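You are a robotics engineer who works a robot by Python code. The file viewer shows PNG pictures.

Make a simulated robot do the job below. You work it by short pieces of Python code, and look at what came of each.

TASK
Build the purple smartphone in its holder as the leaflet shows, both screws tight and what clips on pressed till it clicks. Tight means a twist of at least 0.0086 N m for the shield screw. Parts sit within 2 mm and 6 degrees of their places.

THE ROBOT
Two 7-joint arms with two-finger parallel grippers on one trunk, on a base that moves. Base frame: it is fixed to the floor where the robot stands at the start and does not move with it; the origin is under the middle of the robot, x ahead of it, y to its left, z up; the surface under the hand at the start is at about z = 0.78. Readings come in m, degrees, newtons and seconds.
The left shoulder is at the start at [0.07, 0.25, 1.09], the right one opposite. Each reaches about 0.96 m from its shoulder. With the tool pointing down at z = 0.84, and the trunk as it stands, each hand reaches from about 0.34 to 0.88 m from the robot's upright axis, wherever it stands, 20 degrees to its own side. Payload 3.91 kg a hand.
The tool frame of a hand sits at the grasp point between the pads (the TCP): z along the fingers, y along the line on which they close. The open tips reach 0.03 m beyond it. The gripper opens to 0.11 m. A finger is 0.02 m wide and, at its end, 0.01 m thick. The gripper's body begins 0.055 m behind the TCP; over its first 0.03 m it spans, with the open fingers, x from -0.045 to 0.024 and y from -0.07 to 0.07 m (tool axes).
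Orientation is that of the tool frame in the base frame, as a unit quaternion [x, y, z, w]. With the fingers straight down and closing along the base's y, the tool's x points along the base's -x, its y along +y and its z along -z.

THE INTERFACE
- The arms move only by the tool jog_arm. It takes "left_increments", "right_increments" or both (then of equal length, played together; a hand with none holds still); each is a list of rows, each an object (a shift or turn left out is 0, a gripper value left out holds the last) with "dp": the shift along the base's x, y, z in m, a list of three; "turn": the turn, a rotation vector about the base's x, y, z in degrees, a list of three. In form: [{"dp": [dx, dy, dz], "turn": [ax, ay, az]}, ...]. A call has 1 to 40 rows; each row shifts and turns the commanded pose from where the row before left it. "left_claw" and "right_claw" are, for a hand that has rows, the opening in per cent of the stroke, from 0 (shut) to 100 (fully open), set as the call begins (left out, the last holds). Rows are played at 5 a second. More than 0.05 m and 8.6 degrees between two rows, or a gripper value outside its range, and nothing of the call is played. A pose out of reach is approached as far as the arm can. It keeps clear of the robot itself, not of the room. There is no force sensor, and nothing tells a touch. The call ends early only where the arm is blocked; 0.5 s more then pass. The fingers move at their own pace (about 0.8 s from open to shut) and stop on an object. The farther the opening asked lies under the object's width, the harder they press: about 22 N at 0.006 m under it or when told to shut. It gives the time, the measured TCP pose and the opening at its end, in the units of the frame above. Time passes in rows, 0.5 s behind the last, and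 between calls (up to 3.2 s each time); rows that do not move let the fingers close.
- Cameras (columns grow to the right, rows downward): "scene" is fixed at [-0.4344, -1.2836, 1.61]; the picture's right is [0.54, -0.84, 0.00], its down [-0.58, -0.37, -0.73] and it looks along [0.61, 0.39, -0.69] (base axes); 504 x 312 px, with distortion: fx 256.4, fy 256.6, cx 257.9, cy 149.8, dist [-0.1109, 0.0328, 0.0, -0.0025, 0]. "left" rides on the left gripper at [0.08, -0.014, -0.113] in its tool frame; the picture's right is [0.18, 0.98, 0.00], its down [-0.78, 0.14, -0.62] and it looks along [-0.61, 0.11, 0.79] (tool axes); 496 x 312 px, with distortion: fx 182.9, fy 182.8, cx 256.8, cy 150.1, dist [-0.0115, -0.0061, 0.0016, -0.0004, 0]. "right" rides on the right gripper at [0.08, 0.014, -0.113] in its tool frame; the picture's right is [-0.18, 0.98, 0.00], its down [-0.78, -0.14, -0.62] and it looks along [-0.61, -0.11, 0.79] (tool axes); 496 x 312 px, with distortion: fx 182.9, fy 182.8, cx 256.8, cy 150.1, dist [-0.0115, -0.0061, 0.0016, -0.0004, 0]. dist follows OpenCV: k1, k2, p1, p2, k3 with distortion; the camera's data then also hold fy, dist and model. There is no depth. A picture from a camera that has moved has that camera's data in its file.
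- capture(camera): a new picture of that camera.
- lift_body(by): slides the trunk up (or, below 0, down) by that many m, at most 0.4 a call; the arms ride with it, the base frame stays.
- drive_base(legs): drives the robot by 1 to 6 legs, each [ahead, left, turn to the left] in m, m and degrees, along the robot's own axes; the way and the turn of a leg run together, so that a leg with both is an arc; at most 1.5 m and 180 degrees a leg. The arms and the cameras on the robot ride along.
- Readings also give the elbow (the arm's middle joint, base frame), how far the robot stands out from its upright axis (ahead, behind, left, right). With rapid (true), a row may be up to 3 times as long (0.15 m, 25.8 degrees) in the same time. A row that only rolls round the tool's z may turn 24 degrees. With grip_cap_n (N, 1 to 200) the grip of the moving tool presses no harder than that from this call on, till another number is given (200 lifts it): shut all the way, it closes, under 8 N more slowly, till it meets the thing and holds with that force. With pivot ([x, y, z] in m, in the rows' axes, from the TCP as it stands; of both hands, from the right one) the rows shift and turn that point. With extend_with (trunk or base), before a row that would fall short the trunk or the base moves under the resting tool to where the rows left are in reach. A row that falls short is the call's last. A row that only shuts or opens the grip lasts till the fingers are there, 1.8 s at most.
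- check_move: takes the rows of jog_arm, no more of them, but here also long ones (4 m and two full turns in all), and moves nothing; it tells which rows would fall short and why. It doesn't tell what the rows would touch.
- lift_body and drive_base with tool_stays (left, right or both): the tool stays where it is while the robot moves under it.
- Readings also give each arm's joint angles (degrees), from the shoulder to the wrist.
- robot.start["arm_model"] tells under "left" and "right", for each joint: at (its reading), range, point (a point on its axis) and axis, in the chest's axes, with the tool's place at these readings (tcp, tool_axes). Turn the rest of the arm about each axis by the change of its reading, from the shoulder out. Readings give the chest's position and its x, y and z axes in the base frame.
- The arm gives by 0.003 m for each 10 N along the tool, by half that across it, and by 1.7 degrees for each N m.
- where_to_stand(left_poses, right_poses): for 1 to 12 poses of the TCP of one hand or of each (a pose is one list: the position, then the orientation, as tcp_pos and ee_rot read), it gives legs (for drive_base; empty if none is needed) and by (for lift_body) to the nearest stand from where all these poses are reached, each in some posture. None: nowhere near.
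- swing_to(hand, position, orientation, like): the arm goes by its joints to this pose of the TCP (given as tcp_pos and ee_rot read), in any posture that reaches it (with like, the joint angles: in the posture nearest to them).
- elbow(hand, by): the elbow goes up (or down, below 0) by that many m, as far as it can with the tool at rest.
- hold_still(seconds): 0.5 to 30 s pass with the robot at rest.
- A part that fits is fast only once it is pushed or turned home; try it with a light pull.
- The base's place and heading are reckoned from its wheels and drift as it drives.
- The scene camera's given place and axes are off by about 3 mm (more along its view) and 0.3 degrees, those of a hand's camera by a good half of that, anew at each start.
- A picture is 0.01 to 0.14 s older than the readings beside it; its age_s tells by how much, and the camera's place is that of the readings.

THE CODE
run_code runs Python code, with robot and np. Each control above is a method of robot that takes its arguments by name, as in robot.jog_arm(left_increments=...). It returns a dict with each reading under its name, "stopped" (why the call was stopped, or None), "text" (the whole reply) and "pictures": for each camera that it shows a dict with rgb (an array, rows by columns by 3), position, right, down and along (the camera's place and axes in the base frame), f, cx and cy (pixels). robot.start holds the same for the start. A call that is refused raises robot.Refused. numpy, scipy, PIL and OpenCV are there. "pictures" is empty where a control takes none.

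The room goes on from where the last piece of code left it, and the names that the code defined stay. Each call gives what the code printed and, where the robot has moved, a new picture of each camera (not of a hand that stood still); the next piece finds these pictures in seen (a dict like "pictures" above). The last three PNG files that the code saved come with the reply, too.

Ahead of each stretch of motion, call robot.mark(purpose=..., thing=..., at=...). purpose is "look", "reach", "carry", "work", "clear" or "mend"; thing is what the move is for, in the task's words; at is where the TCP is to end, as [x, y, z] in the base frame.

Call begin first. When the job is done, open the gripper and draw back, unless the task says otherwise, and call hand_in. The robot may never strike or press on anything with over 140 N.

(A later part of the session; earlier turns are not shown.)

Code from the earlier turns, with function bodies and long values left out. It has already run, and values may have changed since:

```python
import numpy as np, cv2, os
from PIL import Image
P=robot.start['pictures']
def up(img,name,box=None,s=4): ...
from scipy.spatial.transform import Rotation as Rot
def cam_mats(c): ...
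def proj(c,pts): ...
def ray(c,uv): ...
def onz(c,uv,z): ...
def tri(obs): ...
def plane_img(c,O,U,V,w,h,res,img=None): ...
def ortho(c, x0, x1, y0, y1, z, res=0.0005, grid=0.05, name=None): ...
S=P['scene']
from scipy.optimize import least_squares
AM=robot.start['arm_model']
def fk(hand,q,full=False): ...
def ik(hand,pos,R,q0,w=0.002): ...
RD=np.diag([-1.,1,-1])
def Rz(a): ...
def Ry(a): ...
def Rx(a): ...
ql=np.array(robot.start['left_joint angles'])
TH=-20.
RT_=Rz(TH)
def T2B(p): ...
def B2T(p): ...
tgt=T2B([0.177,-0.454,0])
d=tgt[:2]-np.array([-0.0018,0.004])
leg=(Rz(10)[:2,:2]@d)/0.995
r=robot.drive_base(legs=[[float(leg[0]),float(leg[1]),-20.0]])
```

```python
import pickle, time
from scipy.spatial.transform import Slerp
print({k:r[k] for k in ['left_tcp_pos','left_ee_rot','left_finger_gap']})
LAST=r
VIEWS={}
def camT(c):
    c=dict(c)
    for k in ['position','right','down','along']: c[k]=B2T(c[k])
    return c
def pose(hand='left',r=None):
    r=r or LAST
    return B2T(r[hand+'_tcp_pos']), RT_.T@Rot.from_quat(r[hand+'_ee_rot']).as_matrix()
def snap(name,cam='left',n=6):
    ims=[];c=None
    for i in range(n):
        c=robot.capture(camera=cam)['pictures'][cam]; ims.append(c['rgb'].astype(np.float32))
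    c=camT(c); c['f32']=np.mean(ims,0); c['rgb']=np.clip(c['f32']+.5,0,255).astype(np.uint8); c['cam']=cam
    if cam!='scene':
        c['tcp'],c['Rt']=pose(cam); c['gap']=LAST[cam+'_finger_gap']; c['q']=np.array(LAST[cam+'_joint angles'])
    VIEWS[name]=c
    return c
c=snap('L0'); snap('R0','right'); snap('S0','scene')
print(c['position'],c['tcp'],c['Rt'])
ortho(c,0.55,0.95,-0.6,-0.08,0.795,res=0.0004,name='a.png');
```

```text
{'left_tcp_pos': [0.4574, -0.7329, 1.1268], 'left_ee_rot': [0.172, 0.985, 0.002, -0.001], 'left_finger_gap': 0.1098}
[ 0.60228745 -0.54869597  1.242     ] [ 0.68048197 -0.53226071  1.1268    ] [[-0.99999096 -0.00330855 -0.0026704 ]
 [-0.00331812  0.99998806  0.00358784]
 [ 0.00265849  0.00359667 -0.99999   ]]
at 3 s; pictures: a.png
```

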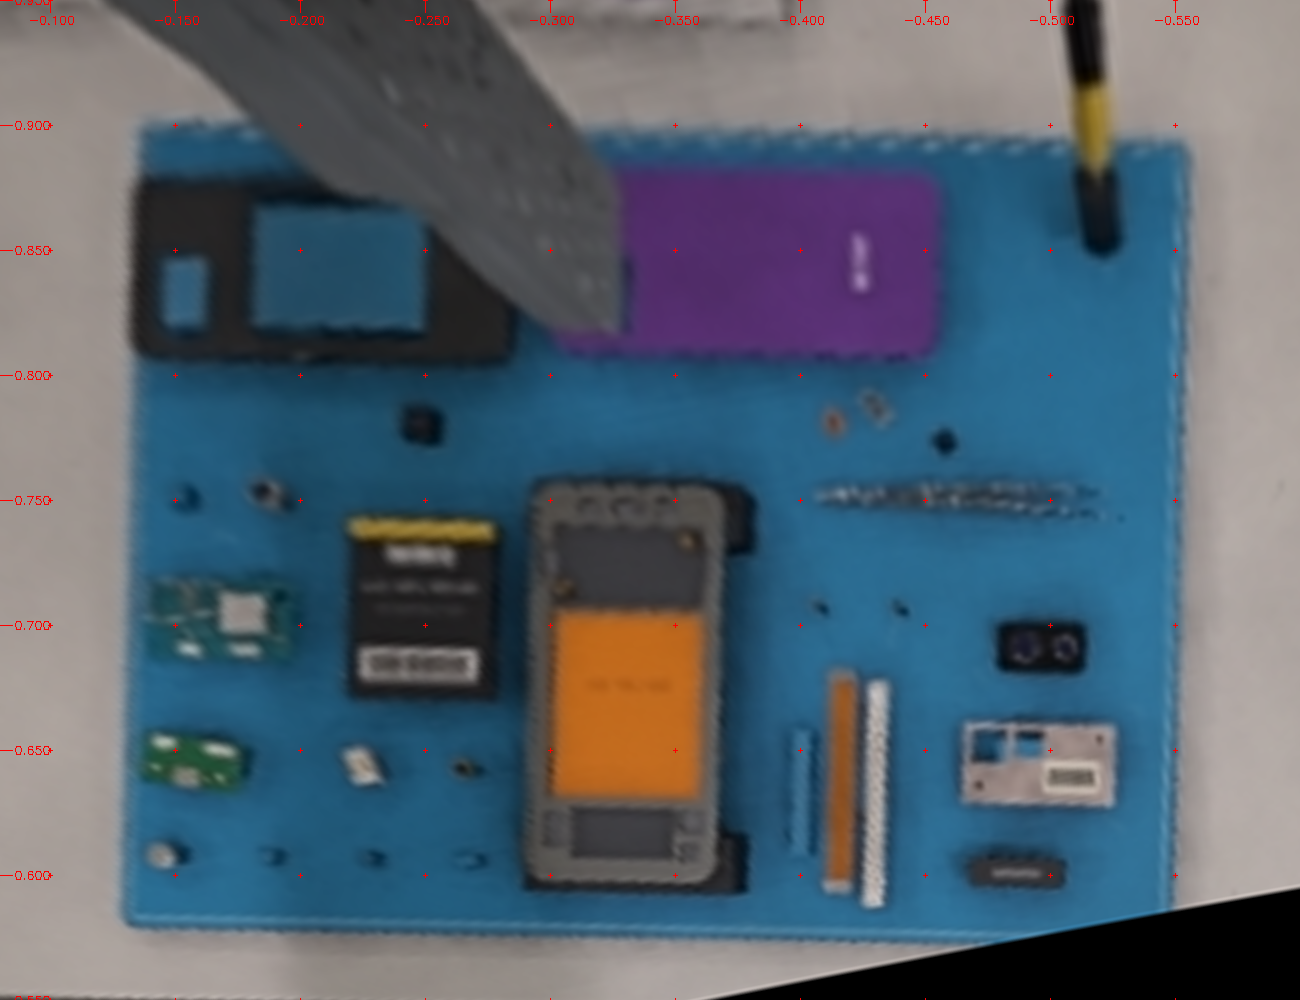

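```python
CAMT={}
for h,nm in (('left','L0'),('right','R0')):
    c=VIEWS[nm]; K,d,R,p=cam_mats(c)
    CAMT[h]=(c['Rt'].T@(p-c['tcp']), c['Rt'].T@R.T)   # position, columns right/down/along in tool axes
print(CAMT)
CMD={h:pose(h) for h in ('left','right')}
def rows_for(hand,wps,vmax=0.04,wmax=7.5,ease=True,start=None):
    p0,R0=start or CMD[hand]
    ps=[p0]+[np.array(w[0],float) for w in wps]; Rs=[R0]
    for w in wps: Rs.append(Rs[-1] if w[1] is None else w[1])
    rows=[]; pp,RR=p0,R0
    for i in range(len(wps)):
        vm=wps[i][2] if len(wps[i])>2 else vmax
        dp=ps[i+1]-ps[i]
        rv=Rot.from_matrix(Rs[i+1]@Rs[i].T).as_rotvec()
        if len(wps[i])>3: rv=np.radians(np.array(wps[i][3],float))
        n=max(1,int(np.ceil(max(np.linalg.norm(dp)/vm,np.degrees(np.linalg.norm(rv))/wmax)-1e-6)))
        for k in range(n):
            rows.append({'dp':T2B(dp/n).tolist(),'turn':T2B(np.degrees(rv)/n).tolist()})
    return rows,(ps[-1],Rs[-1])
LOG=[]
def go(wps,hand='left',claw=None,check=False,quiet=False,hold=0,**kw):
    global LAST
    rk={k:kw.pop(k) for k in ('vmax','wmax') if k in kw}
    rows,end=rows_for(hand,wps,**rk)
    rows+= [{'dp':[0,0,0]}]*hold
    if check:
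        x=robot.check_move(**{hand+'_increments':rows[:40]}); print(len(rows),x['text']); return x
    while rows:
        a={hand+'_increments':rows[:40]}; rows=rows[40:]
        if claw is not None: a[hand+'_claw']=claw
        LAST=robot.jog_arm(**a,**kw)
        if LAST['stopped']: print('STOPPED',LAST['stopped']); break
    p,R=pose(hand)
    CMD[hand]=end if not LAST['stopped'] else (p,R)
    e=p-end[0]; er=np.degrees(Rot.from_matrix(R@end[1].T).as_rotvec())
    LOG.append((hand,end,p,R,LAST[hand+'_finger_gap'],LAST[hand+'_joint angles']))
    if not quiet: print('t=%.1f'%LAST['clock'],'p',np.round(p,4),'err mm',np.round(e*1e3,1),'deg',np.round(er,2),'gap',LAST[hand+'_finger_gap'],'q',LAST[hand+'_joint angles'])
    return LAST
def mark(purpose,thing,at): robot.mark(purpose=purpose,thing=thing,at=[float(x) for x in T2B(at)])
def tool_from_cam(cp,along,right,hand='left'):
    along=np.array(along,float); along/=np.linalg.norm(along); right=np.array(right,float); right-=along*(right@along); right/=np.linalg.norm(right)
    Rc=np.c_[right,np.cross(along,right),along]; Rt=Rc@CAMT[hand][1].T
    return np.array(cp)-Rt@CAMT[hand][0],Rt
GP=np.array([[sx,sy,0.03] for sx in(-.01,.01) for sy in(-.065,.065)]+[[sx,sy,sz] for sx in(-.045,.024) for sy in(-.09,.09) for sz in(-.055,-.1)])
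LO=np.array([0.945,0,0.78]); la=np.radians(29); LV=np.array([np.sin(la),0,np.cos(la)]); LN=np.array([-np.cos(la),0,np.sin(la)])
def leaf_view(v,s,d,tilt):
    cp=LO+np.array([0,v,0])+LV*s+LN*d
    t=np.radians(tilt); al=-LN*np.cos(t)+LV*np.sin(t)
    p,R=tool_from_cam(cp,al,[0,1,0])
    g=p+GP@R.T
    print('tcp',p.round(3),'clear',((g-LO)@LN).min().round(3),'zmin',g[:,2].min().round(3),'tool z',R[:,2].round(2))
    return p,R
p,R=leaf_view(-0.19,0.235,0.21,8)
go([(p,R)],check=True)
```

```text
{'left': (array([ 0.0785546 , -0.01576202, -0.115049  ]), array([[ 1.75593555e-01, -7.76463438e-01, -6.05203629e-01],
       [ 9.84462724e-01,  1.38629918e-01,  1.07772399e-01],
       [ 2.18002279e-04, -6.14724552e-01,  7.88741832e-01]])), 'right': (array([ 0.08020524,  0.01496842, -0.11419048]), array([[-0.17886821, -0.7745917 , -0.60664146],
       [ 0.98387241, -0.14152133, -0.10939287],
       [-0.0011179 , -0.6164247 ,  0.78741307]]))}
tcp [ 1.003 -0.188  1.03 ] clear 0.034 zmin 0.993 tool z [ 0.52  0.   -0.86]
13 every row is in reach
at 3 s; pictures: scene
```

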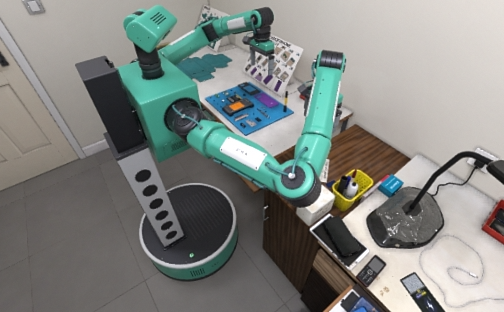

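```python
print(r['pictures'].keys(), [ (k,v['position']) for k,v in r['pictures'].items()], T2B(VIEWS['L0']['position']))
x=robot.capture(camera='left'); print(x['text'],x['taken'])
mark('look','the leaflet',p)
go([(p,R)])
c=snap('leaf1')
print(c['Rt'].T@(c['position']-c['tcp']), LAST['pictures'].keys())
up(c['rgb'][::-1,::-1],'a.png',(0,100,496,312),3)
```

```text
dict_keys([]) [] [ 0.3783 -0.7216  1.242 ]
taken 
t=7.0 p [ 1.001  -0.1869  1.0295] err mm [-2.2  1.3 -0.6] deg [-0.    0.22 -0.07] gap 0.1098 q [98.6, 35.4, -88.9, 69.6, -103.3, 72.5, -154.3]
[ 0.0788021  -0.012827   -0.11406137] dict_keys([])
at 7 s; pictures: scene, left, a.png
```

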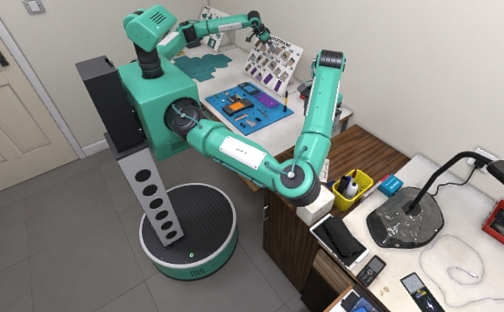

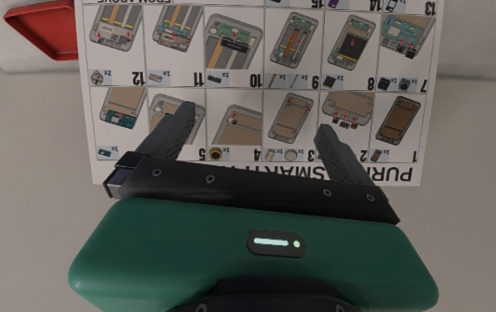

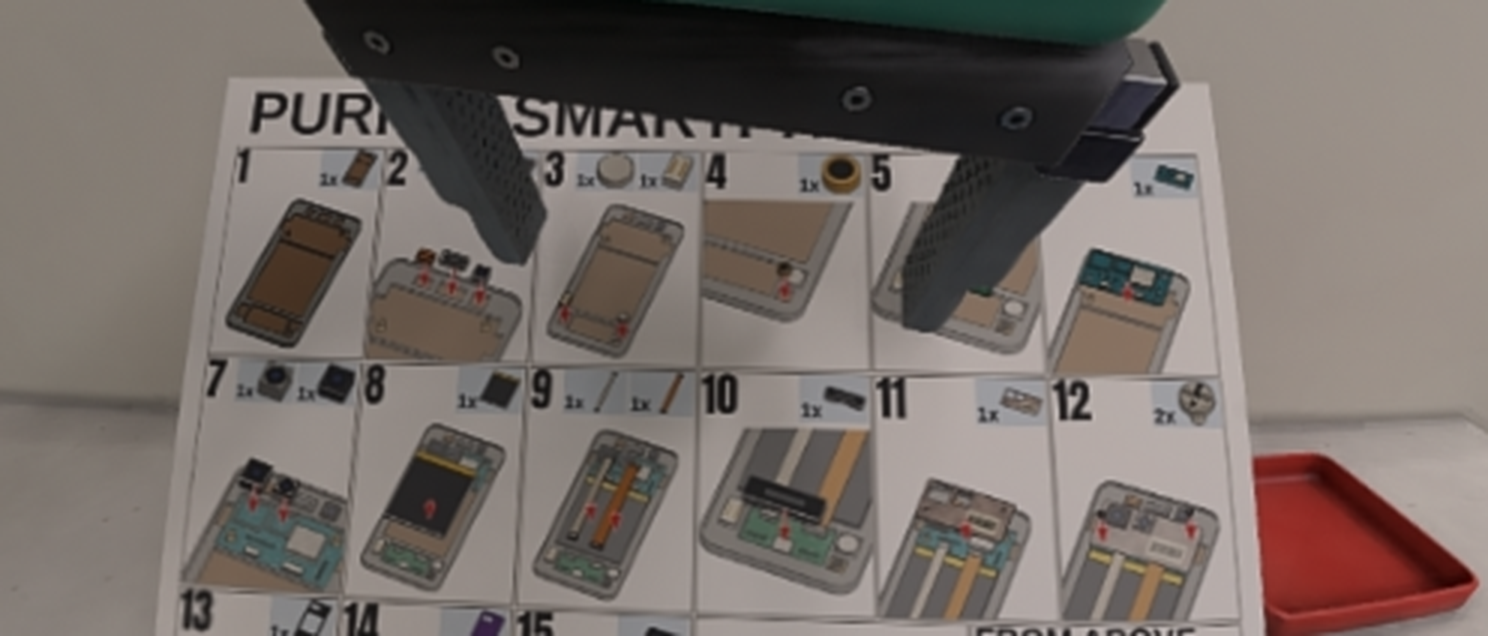

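```python
c=snap('leaf1',n=12)
def sharp(im,s=1.0,a=1.0):
    f=im.astype(np.float32); return f+a*(f-cv2.GaussianBlur(f,(0,0),s))
def show(c,name,box,s=6,rot=False,gain=1.4,a=0.8):
    f=sharp(c['f32'],1.0,a)*gain
    x0,y0,x1,y1=box
    f=cv2.resize(f[y0:y1,x0:x1],None,fx=s,fy=s,interpolation=cv2.INTER_LANCZOS4)
    if rot: f=f[::-1,::-1]
    Image.fromarray(np.clip(f,0,255).astype(np.uint8)).save(name)
show(c,'a.png',(258,0,442,170),8,True)
show(c,'b.png',(80,0,266,170),8,True)
```

```text
at 7 s; pictures: a.png, b.png
```

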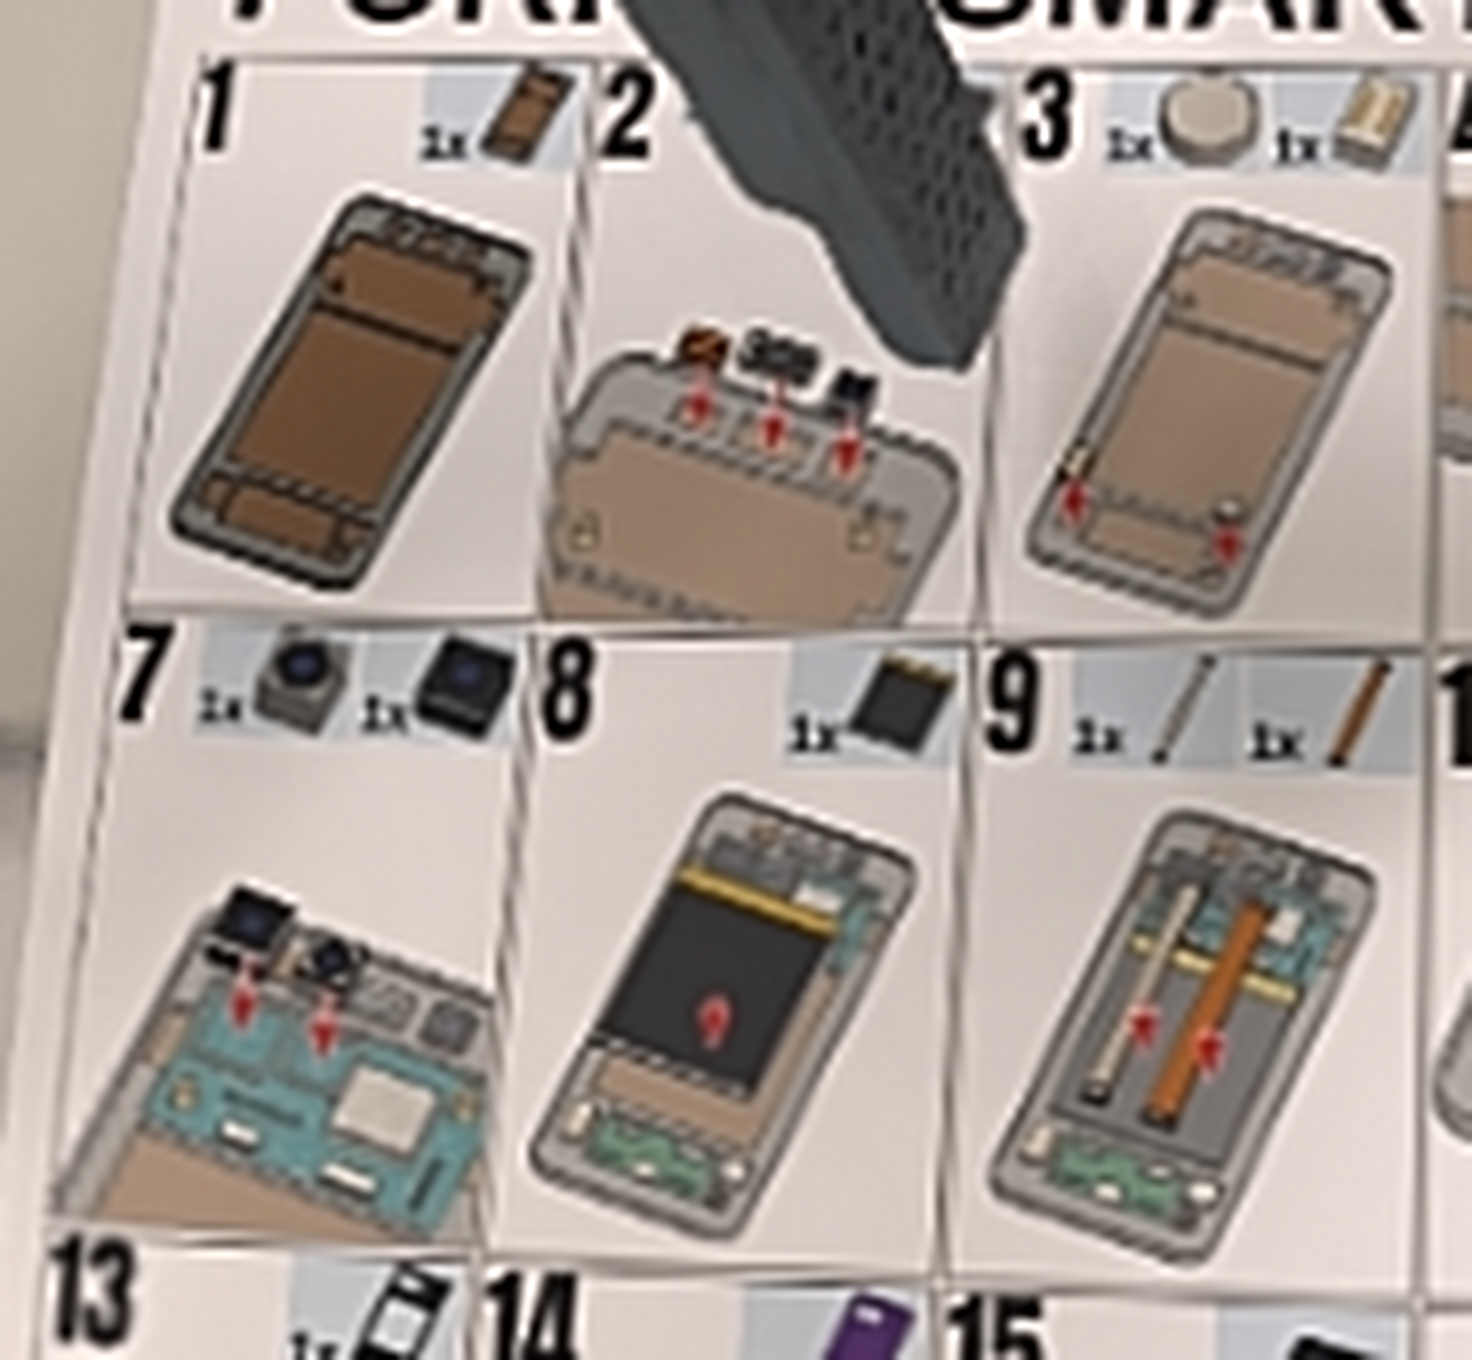

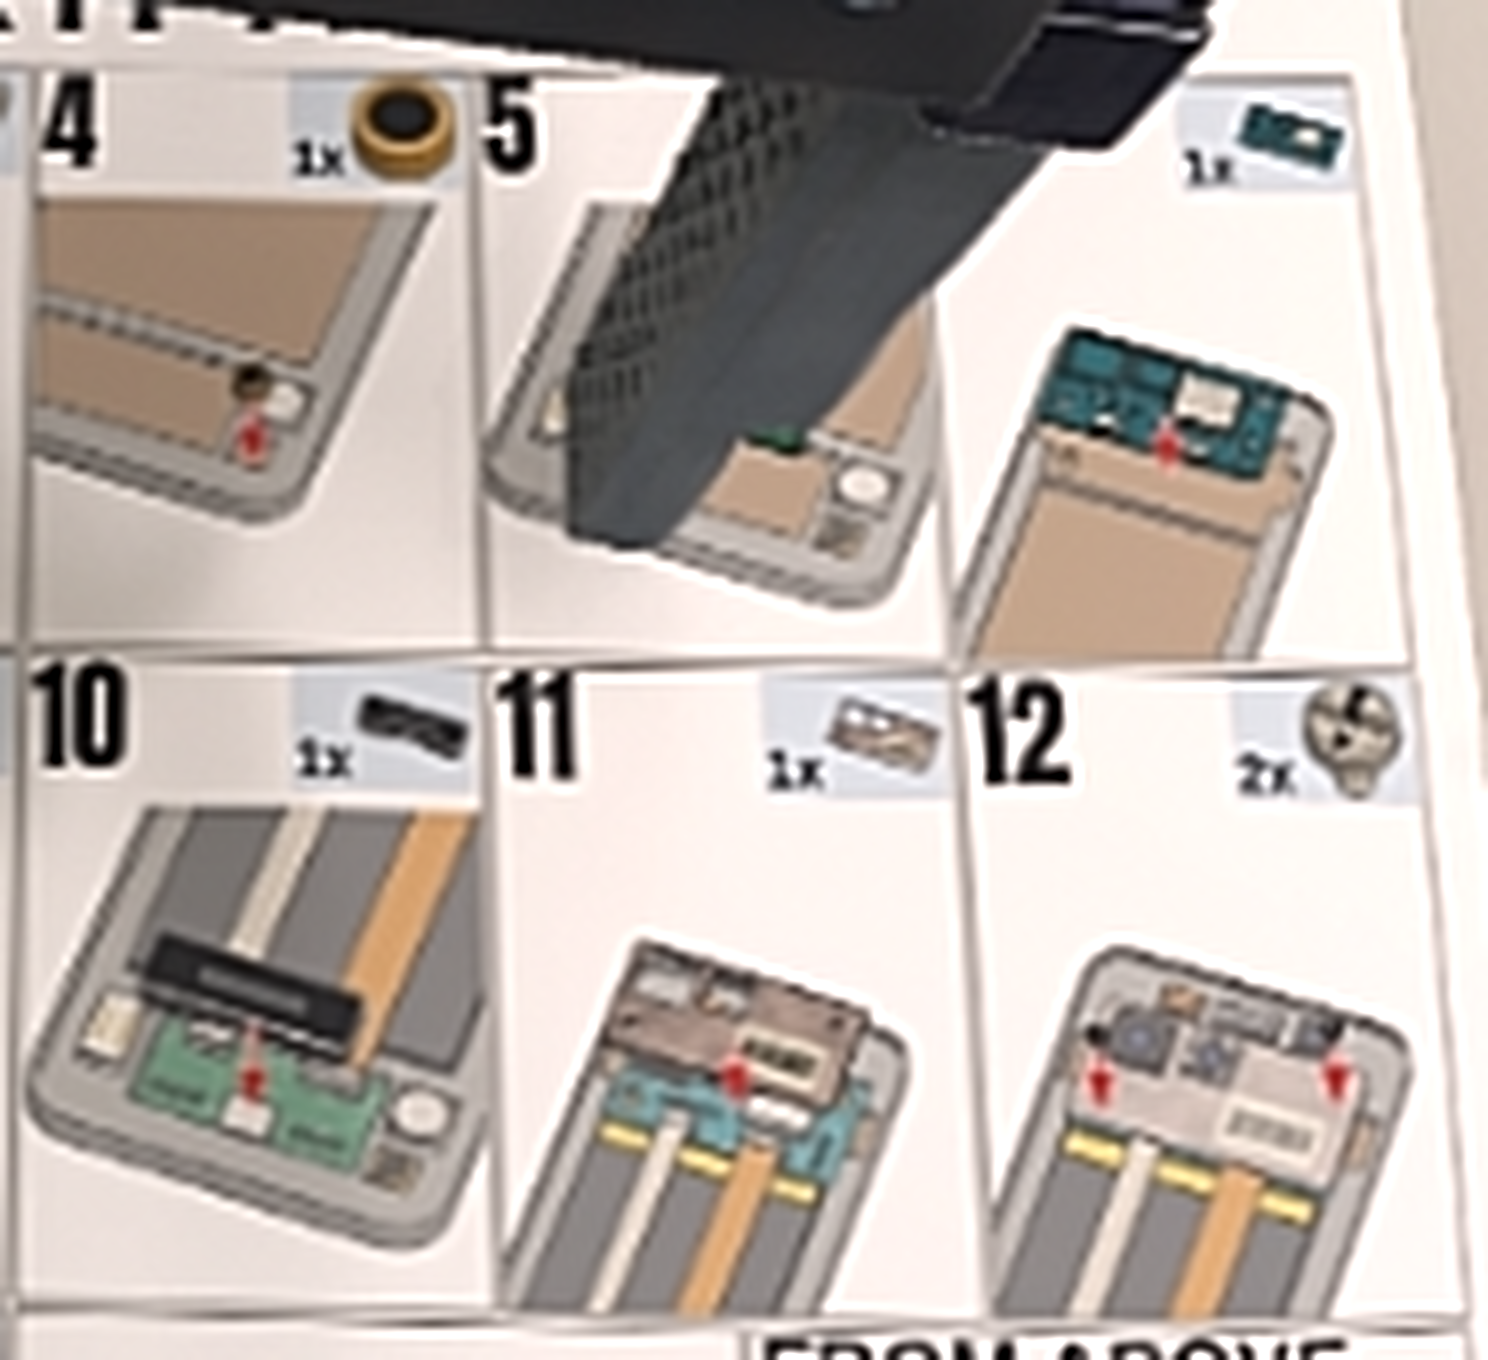

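```python
S0=VIEWS['S0']; c=VIEWS['leaf1']
TL,e1=tri([(c,(419.3,185.3)),(S0,(180+558/7-.5,10+135/7-.5))]); TR,e2=tri([(c,(92,183.7)),(S0,(180+865/7-.5,10+272/7-.5))])
print(TL,e1,TR,e2)
# fit plane from grid rectangularity: panel grid corners
def from_b(x,y): return (266-x/8-.5,170-y/8-.5)
def from_a(x,y): return (442-x/8-.5,170-y/8-.5)
G={(0,0):from_a(200,58),(0,1):from_a(128,605),(0,2):from_a(50,1218),(1,1):from_a(530,620),(2,1):from_a(978,632),(1,2):from_a(478,1252),(2,2):from_a(940,1280),(3,2):from_a(1420,1300),(3,1):from_a(1432,642),(4,0):from_b(478,73),(6,0):from_b(1352,76),(6,1):from_b(1412,664),(6,2):from_b(1468,1325),(4,1):from_b(488,652),(5,1):from_b(952,658),(4,2):from_b(500,1312)}
def lf(x):
    R=Rot.from_rotvec(x[3:6]).as_matrix(); U=R@np.array([0,-1,0.]); V=R@(-LV)
    return x[:3],U,V
def res(x):
    O,U,V=lf(x)
    o=[(proj(c,O+U*i*x[6]+V*j*x[7])-np.array(uv)) for (i,j),uv in G.items()]
    N=np.cross(U,V)
    return np.r_[np.ravel(o),(TL-O)@N*300,(TR-O)@N*300]
s=least_squares(res,np.r_[1.08,0,1.02,0,0,0,0.06,0.085]); print(s.x,np.abs(s.fun).max())
LFO,LFU,LFV=lf(s.x); PW,PH=s.x[6:8]; LFN=np.cross(LFV,LFU); print(LFO,LFU,LFV,LFN)
def panel(i,j): return LFO+LFU*(i+.5)*PW+LFV*(j+.5)*PH
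def simview(p,R,hand='left'):
    Rc=R@CAMT[hand][1]; c=dict(VIEWS['L0']); c.update(position=p+R@CAMT[hand][0],right=Rc[:,0],down=Rc[:,1],along=Rc[:,2]); return c
def leaf_eval(p,R,pans):
    g=p+GP@R.T; cs=simview(p,R)
    print('tcp',p.round(3),'clear',((g-LFO)@LFN).min().round(3),'zmin',g[:,2].min().round(3),'tool z',R[:,2].round(2))
    for ij in pans:
        X=panel(*ij); u=proj(cs,X); a=np.linalg.norm(proj(cs,X+LFU*.001)-u); b=np.linalg.norm(proj(cs,X+LFV*.001)-u)
        print(ij,u.round(),round(a,2),round(b,2),proj(cs,np.array([X+LFU*PW/2*sx+LFV*PH/2*sy for sx in(-1,1) for sy in(-1,1)])).round().tolist())
def leaf_view2(X,d,tilt,pan=0):
    cp=X+LFN*d; t=np.radians(tilt); al=-LFN*np.cos(t)-LFV*np.sin(t); rt=-LFU
    Rp=Rot.from_rotvec(-LFV*np.radians(pan)).as_matrix()
    return tool_from_cam(cp,Rp@al,Rp@rt)
leaf_eval(c['tcp'],c['Rt'],[(1,0),(4,0)])
for args in [(panel(1.5,-0.1),0.185,22,0),(panel(1.5,0),0.175,22,-20),(panel(2.5,-0.3),0.185,20,0),(panel(2.5,-0.5),0.185,15,0)]:
    p,R=leaf_view2(*args); leaf_eval(p,R,[(1,0),(2,0),(4,0)])
```

```text
[1.09357397 0.01873528 1.05121716] [array([6.1 , 3.34]), array([0.69, 0.78])] [ 1.09086335 -0.38166875  1.04926612] [array([0.39, 2.61]), array([-0.12,  0.57])]
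[ 1.08189112e+00  6.48843525e-03  1.02290502e+00  8.43999582e-04
  2.08546666e-02 -3.00179364e-02  6.24080183e-02  8.13378723e-02] 1.3382737150433648
[1.08189112 0.00648844 1.02290502] [-3.00200490e-02 -9.99549156e-01 -5.30839402e-04] [-0.50271057  0.01555722 -0.86431479] [-0.86393338  0.02567991  0.50295095]
tcp [ 1.001 -0.187  1.029] clear 0.033 zmin 0.993 tool z [ 0.51 -0.   -0.86]
(1, 0) [346. 128.] 0.85 0.88 [[369.0, 163.0], [376.0, 92.0], [317.0, 162.0], [322.0, 90.0]]
(4, 0) [181. 125.] 0.9 0.9 [[210.0, 161.0], [208.0, 88.0], [155.0, 161.0], [150.0, 87.0]]
tcp [ 1.039 -0.115  1.06 ] clear 0.018 zmin 1.024 tool z [ 0.69 -0.02 -0.72]
(1, 0) [290.  67.] 1.08 1.18 [[319.0, 111.0], [330.0, 16.0], [257.0, 111.0], [257.0, 15.0]]
(2, 0) [223.  67.] 1.08 1.18 [[257.0, 111.0], [257.0, 15.0], [195.0, 111.0], [183.0, 16.0]]
(4, 0) [91. 69.] 1.02 1.19 [[133.0, 112.0], [111.0, 17.0], [74.0, 112.0], [45.0, 21.0]]
tcp [ 1.036 -0.161  1.052] clear -0.004 zmin 1.021 tool z [ 0.63 -0.35 -0.69]
(1, 0) [370.  77.] 1.42 1.38 [[402.0, 131.0], [434.0, 14.0], [322.0, 124.0], [335.0, 20.0]]
(2, 0) [291.  77.] 1.12 1.21 [[322.0, 124.0], [335.0, 20.0], [258.0, 119.0], [258.0, 26.0]]
(4, 0) [179.  77.] 0.72 0.97 [[206.0, 115.0], [198.0, 32.0], [164.0, 112.0], [150.0, 37.0]]
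tcp [ 1.045 -0.178  1.07 ] clear 0.016 zmin 1.033 tool z [ 0.67 -0.02 -0.74]
(1, 0) [359.  56.] 1.08 1.22 [[383.0, 102.0], [403.0, 5.0], [320.0, 101.0], [331.0, 3.0]]
(2, 0) [291.  56.] 1.1 1.22 [[320.0, 101.0], [331.0, 3.0], [257.0, 101.0], [257.0, 2.0]]
(4, 0) [154.  56.] 1.08 1.22 [[193.0, 101.0], [183.0, 3.0], [131.0, 102.0], [110.0, 5.0]]
tcp [ 1.05  -0.178  1.072] clear 0.012 zmin 1.035 tool z [ 0.6  -0.02 -0.8 ]
(1, 0) [357.  57.] 1.06 1.17 [[383.0, 102.0], [398.0, 8.0], [320.0, 101.0], [328.0, 6.0]]
(2, 0) [291.  56.] 1.08 1.18 [[320.0, 101.0], [328.0, 6.0], [257.0, 101.0], [257.0, 5.0]]
(4, 0) [156.  56.] 1.07 1.18 [[193.0, 101.0], [185.0, 6.0], [130.0, 102.0], [116.0, 8.0]]
at 7 s; pictures: none, as the robot has not moved
```

```python
p,R=leaf_view2(panel(2.0,-0.15),0.188,22,0); leaf_eval(p,R,[(1,0),(2,0),(4,0)])
mark('look','the leaflet',p)
go([(p,R)],vmax=0.02,wmax=4)
c=snap('leaf2',n=12)
print(c['Rt'].T@(c['position']-c['tcp']))
def leafimg(c,i0,i1,j0,j1,name,res=0.00012,gain=1.3):
    im=plane_img(c,LFO+LFU*i0*PW+LFV*j0*PH,LFU,LFV,int((i1-i0)*PW/res),int((j1-j0)*PH/res),res,img=sharp(c['f32'],1,0.8)*gain)
    Image.fromarray(np.clip(im,0,255).astype(np.uint8)).save(name)
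leafimg(c,0,3.05,-.05,1.05,'a.png'); leafimg(c,2.95,6.05,-.05,1.05,'b.png')
```

```text
tcp [ 1.038 -0.147  1.065] clear 0.021 zmin 1.029 tool z [ 0.69 -0.02 -0.72]
(1, 0) [324.  63.] 1.06 1.18 [[349.0, 107.0], [365.0, 12.0], [288.0, 107.0], [293.0, 11.0]]
(2, 0) [257.  63.] 1.07 1.18 [[288.0, 107.0], [293.0, 11.0], [226.0, 107.0], [220.0, 11.0]]
(4, 0) [124.  63.] 1.04 1.19 [[165.0, 107.0], [148.0, 12.0], [104.0, 107.0], [79.0, 14.0]]
t=8.3 p [ 1.037  -0.1447  1.0669] err mm [-0.9  1.8  1.5] deg [ 0.07 -0.02 -0.04] gap 0.1098 q [98.6, 38.4, -87.3, 67.7, -108.6, 61.2, -158.5]
[ 0.07913193 -0.01514565 -0.1131779 ]
at 8 s; pictures: scene, left, a.png, b.png
```

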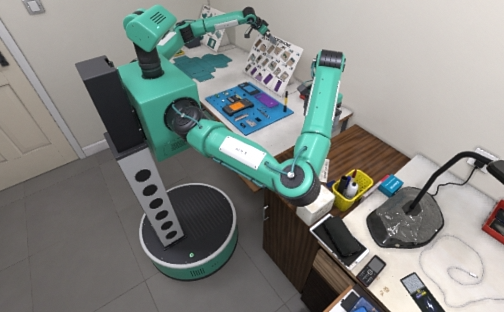

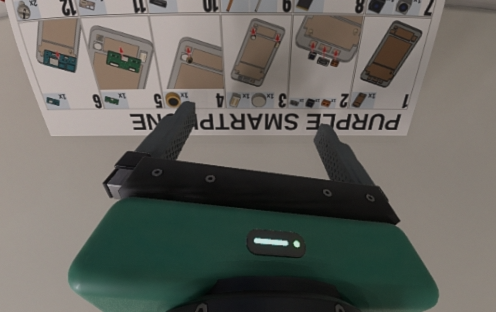

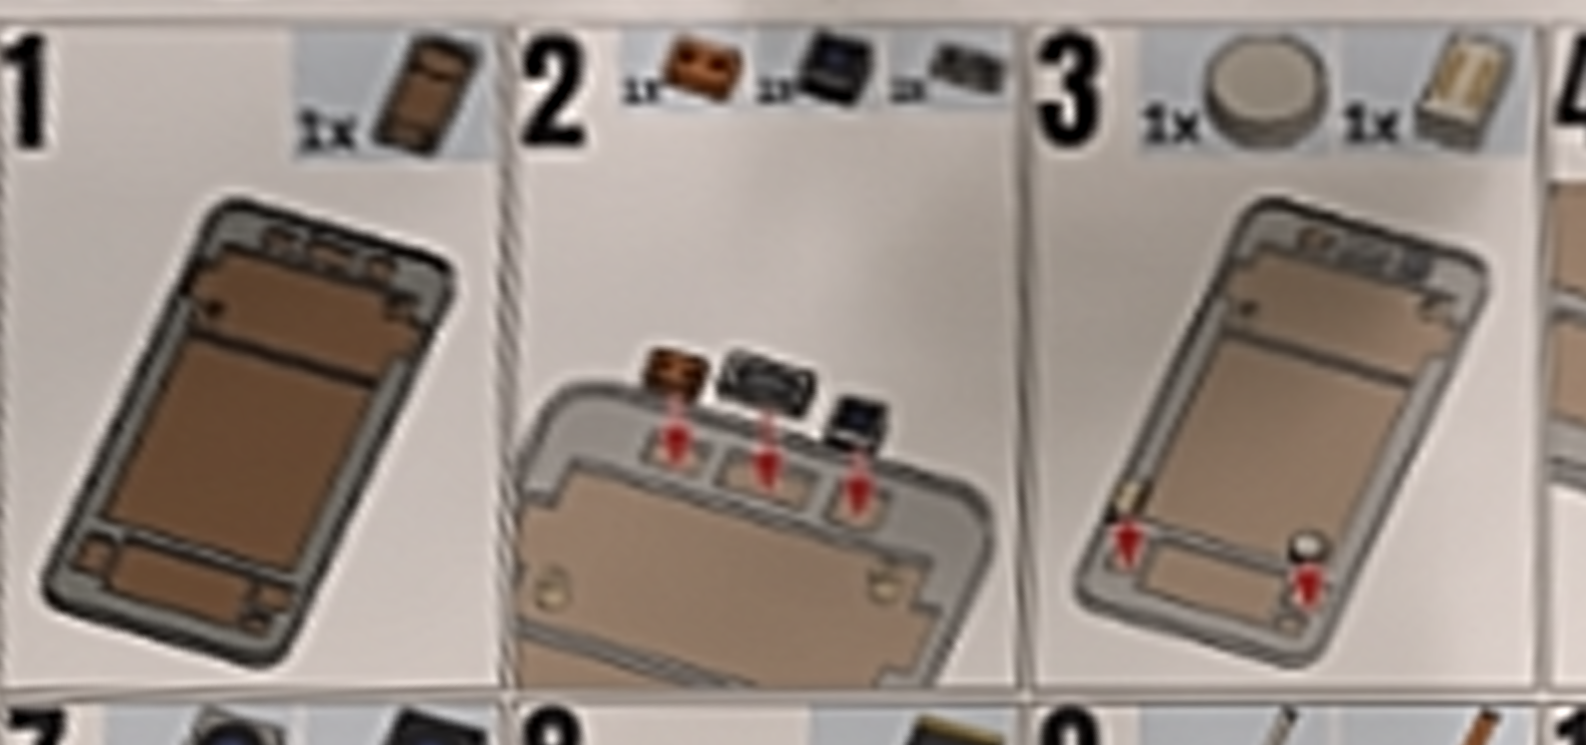

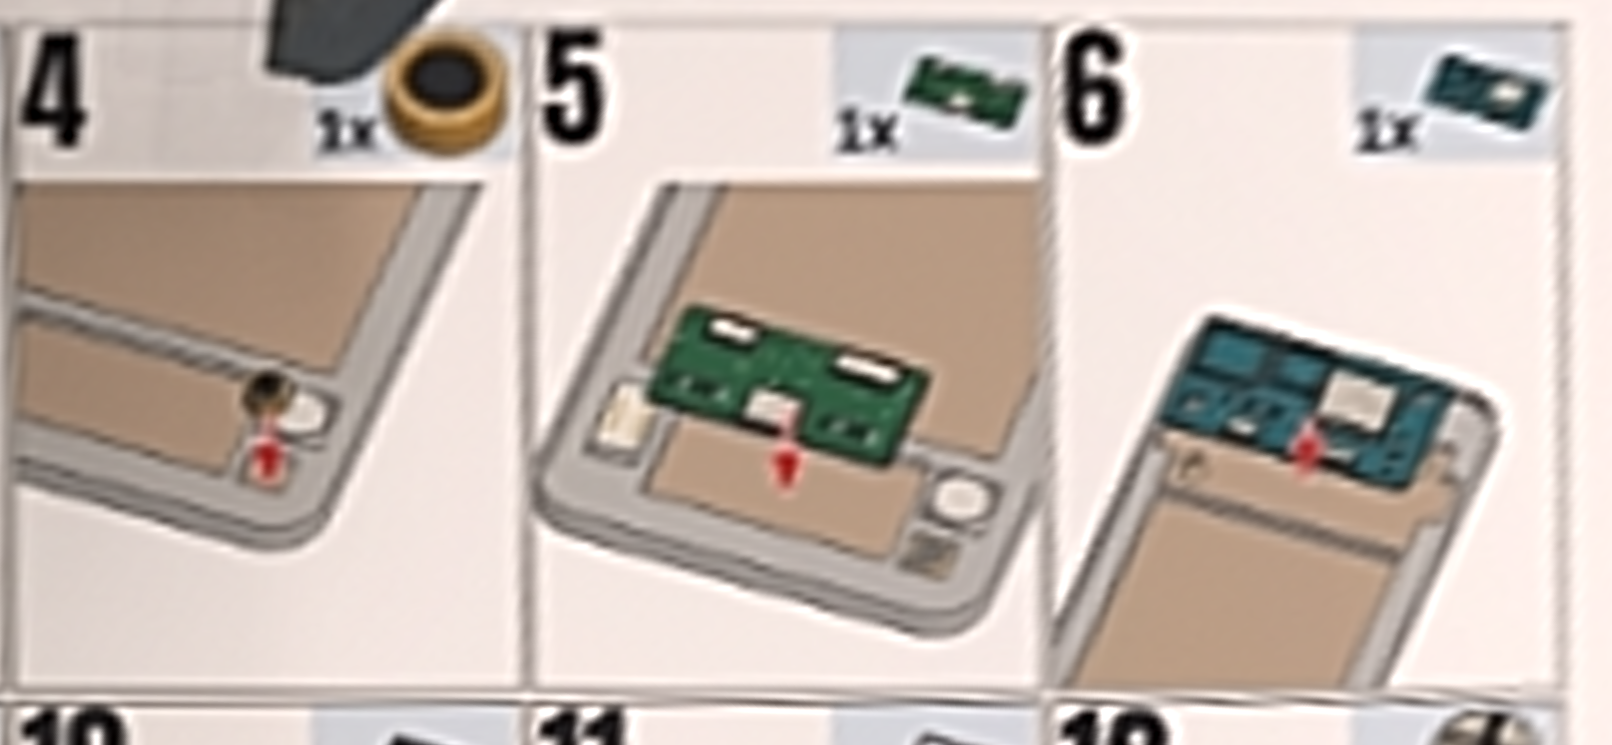

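```python
p,R=leaf_view2(panel(2.0,1.5),0.195,10,0); leaf_eval(p,R,[(0,2),(1,2),(2,2),(4,2),(5,2)])
mark('look','the leaflet',p)
go([(p,R)],vmax=0.03,wmax=4)
c=snap('leaf3',n=12)
print(c['Rt'].T@(c['position']-c['tcp']))
leafimg(c,0,3.05,1.95,3.1,'a.png'); leafimg(c,2.95,6.05,1.95,3.1,'b.png')
```

```text
tcp [ 0.956 -0.144  0.925] clear 0.019 zmin 0.888 tool z [ 0.53 -0.02 -0.85]
(0, 2) [379.  78.] 0.96 1.03 [[404.0, 118.0], [413.0, 36.0], [346.0, 118.0], [352.0, 35.0]]
(1, 2) [318.  78.] 0.98 1.03 [[346.0, 118.0], [352.0, 35.0], [286.0, 118.0], [289.0, 34.0]]
(2, 2) [257.  77.] 0.99 1.03 [[286.0, 118.0], [289.0, 34.0], [227.0, 118.0], [225.0, 34.0]]
(4, 2) [135.  78.] 0.96 1.03 [[168.0, 118.0], [162.0, 35.0], [110.0, 118.0], [100.0, 36.0]]
(5, 2) [76. 79.] 0.92 1.01 [[110.0, 118.0], [100.0, 36.0], [54.0, 119.0], [42.0, 39.0]]
t=9.9 p [ 0.9558 -0.1419  0.9236] err mm [ 0.   2.1 -1.3] deg [ 0.14 -0.1   0.1 ] gap 0.1098 q [91.2, 46.5, -92.3, 83.4, -109.1, 62.9, -150.2]
[ 0.08008237 -0.0136603  -0.11495195]
at 10 s; pictures: scene, left, a.png, b.png
```

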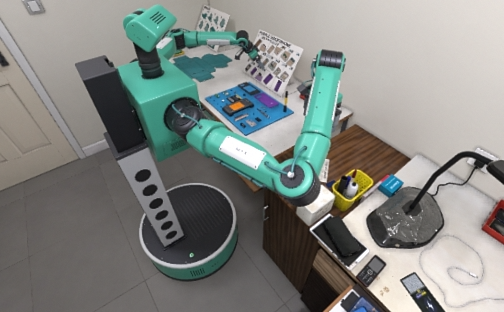

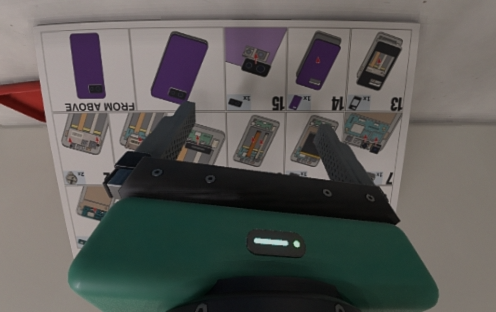

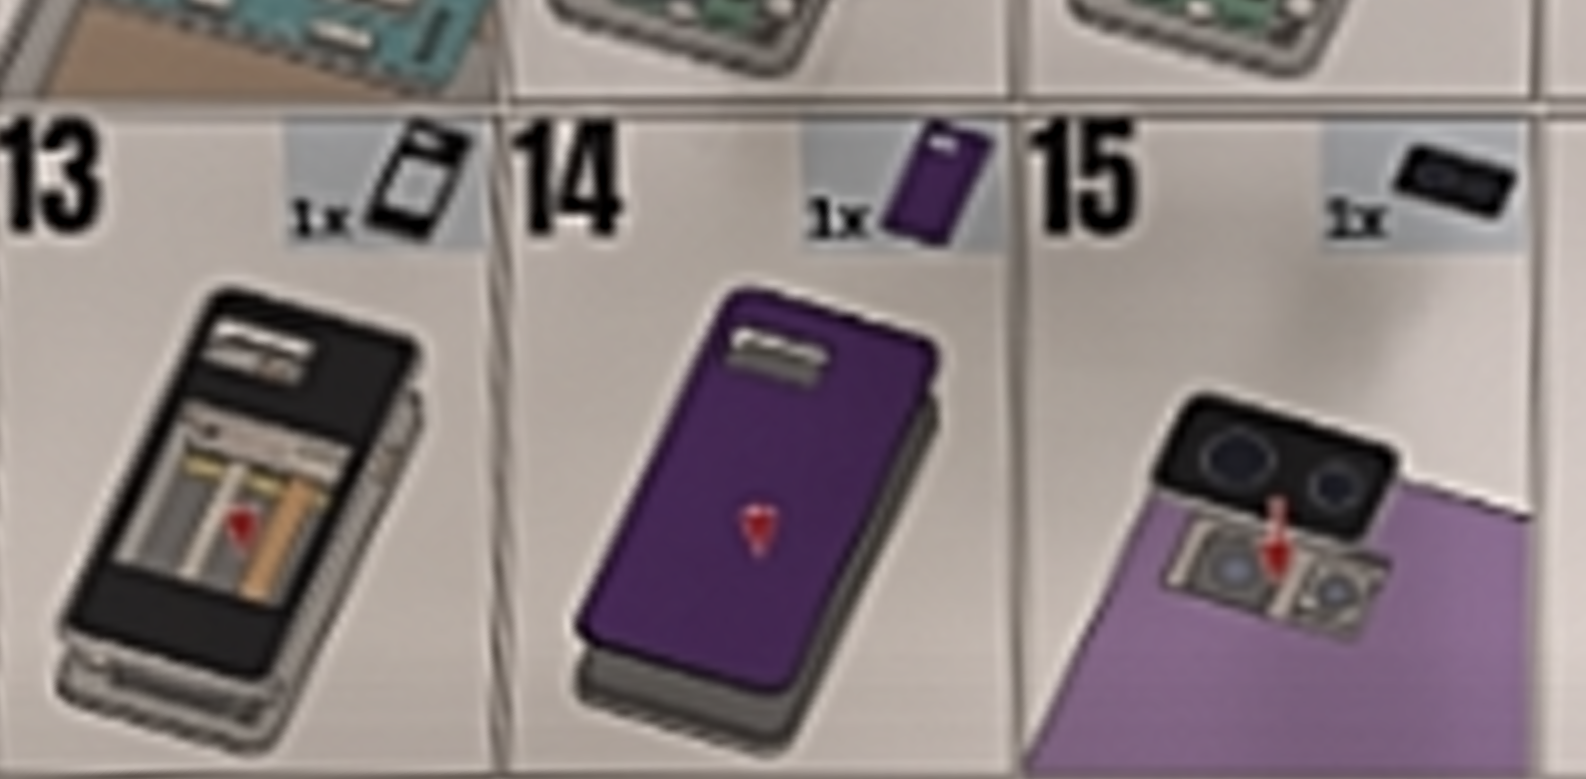

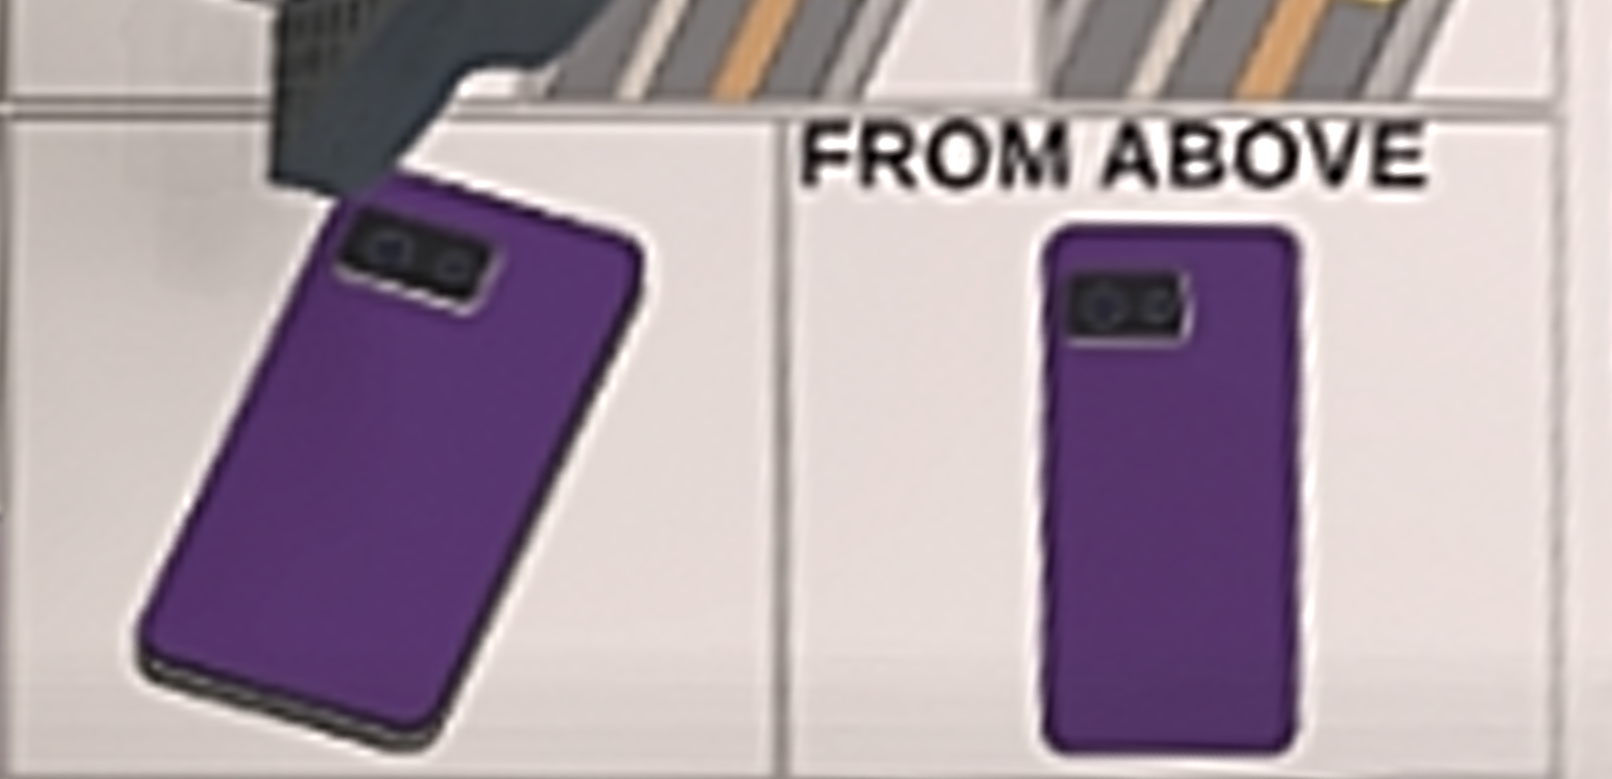

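```python
for l,nm in zip(LOG,['leaf1','leaf2','leaf3']):
    c=VIEWS[nm]; pe,Re=l[1]; K,d,Rc,pc=cam_mats(c)
    Rt=Rc.T@CAMT['left'][1].T
    print(nm,'cam in cmd tool',(Re.T@(pc-pe)*1e3).round(2),'rot cam-cmd',np.degrees(Rot.from_matrix(Rt@Re.T).as_rotvec()).round(2),'rot read-cmd',np.degrees(Rot.from_matrix(c['Rt']@Re.T).as_rotvec()).round(2))
    print('   tcp from cam',((pc-Rt@np.array([0.08,-0.014,-0.113])-pe)*1e3).round(2),'read',((c['tcp']-pe)*1e3).round(2))
print(seen['left']['position'],T2B(VIEWS['leaf3']['position']))
print(LAST['text'])
```

```text
leaf1 cam in cmd tool [  80.84  -11.67 -114.99] rot cam-cmd [-0.06  0.08  0.07] rot read-cmd [-0.    0.22 -0.07]
   tcp from cam [-1.46  2.55  1.31] read [-2.25  1.34 -0.64]
leaf2 cam in cmd tool [  79.12  -13.27 -114.92] rot cam-cmd [-0.06 -0.03  0.06] rot read-cmd [ 0.07 -0.02 -0.04]
   tcp from cam [-0.58  0.7   2.16] read [-0.9   1.82  1.55]
leaf3 cam in cmd tool [  81.29  -12.08 -113.73] rot cam-cmd [ 0.02 -0.2   0.02] rot read-cmd [ 0.14 -0.1   0.1 ]
   tcp from cam [-0.93  2.21  0.58] read [ 0.03  2.15 -1.29]
[ 0.7291 -0.412   0.9781] [ 0.7291 -0.412   0.9781]
clock: 9.9
left_tcp_pos: [0.8496, -0.4602, 0.9236]
left_ee_rot: [0.263, 0.924, -0.026, 0.274]
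left_finger_gap: 0.1098
left_joint angles: [91.2, 46.5, -92.3, 83.4, -109.1, 62.9, -150.2]
left_elbow: [0.5322, -0.1215, 1.0943]
right_tcp_pos: [0.2665, -1.0837, 1.1]
right_ee_rot: [0.172, 0.985, 0.001, -0.001]
right_finger_gap: 0.1099
right_joint angles: [114.5, 80.3, -84.9, 111.6, -74.3, 115.3, -145.0]
right_elbow: [-0.0649, -1.1521, 1.1304]
left joints allow a turn about the tool's z of: [20.0, -360.0]
trunk travel left (down, up): [-0.525, 0.415]
robot x, y, heading: [0.0161, -0.4976, -19.6]
stands out: [0.807, 0.29, 0.6, 0.713]
chest position: [0.018, -0.498, 1.09]
chest axes: [[0.9407, -0.3392, -0.0034], [0.3392, 0.9407, 0.0004], [0.0031, -0.0016, 1.0]]
at 10 s; pictures: none, as the robot has not moved
```

```python
p=np.array([0.69,-0.29,0.885])
mark('reach','the small parts of step 2',p)
go([((0.88,-0.18,0.92),Ry(-18)@RD),(p,RD)],claw=50,vmax=0.04,wmax=6)
c=snap('m1',n=8)
show(c,'a.png',(100,0,496,170),4,True,gain=1.2)
ortho(c,0.59,0.81,-0.47,-0.13,0.80,res=0.00022,grid=0.02,name='b.png');
```

```text
t=12.4 p [ 0.6875 -0.289   0.8896] err mm [-2.5  1.   4.6] deg [-0.09 -0.13 -0.15] gap 0.0547 q [91.8, 44.8, -93.7, 117.0, -90.3, 87.0, -108.1]
at 12 s; pictures: scene, left, a.png, b.png
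```

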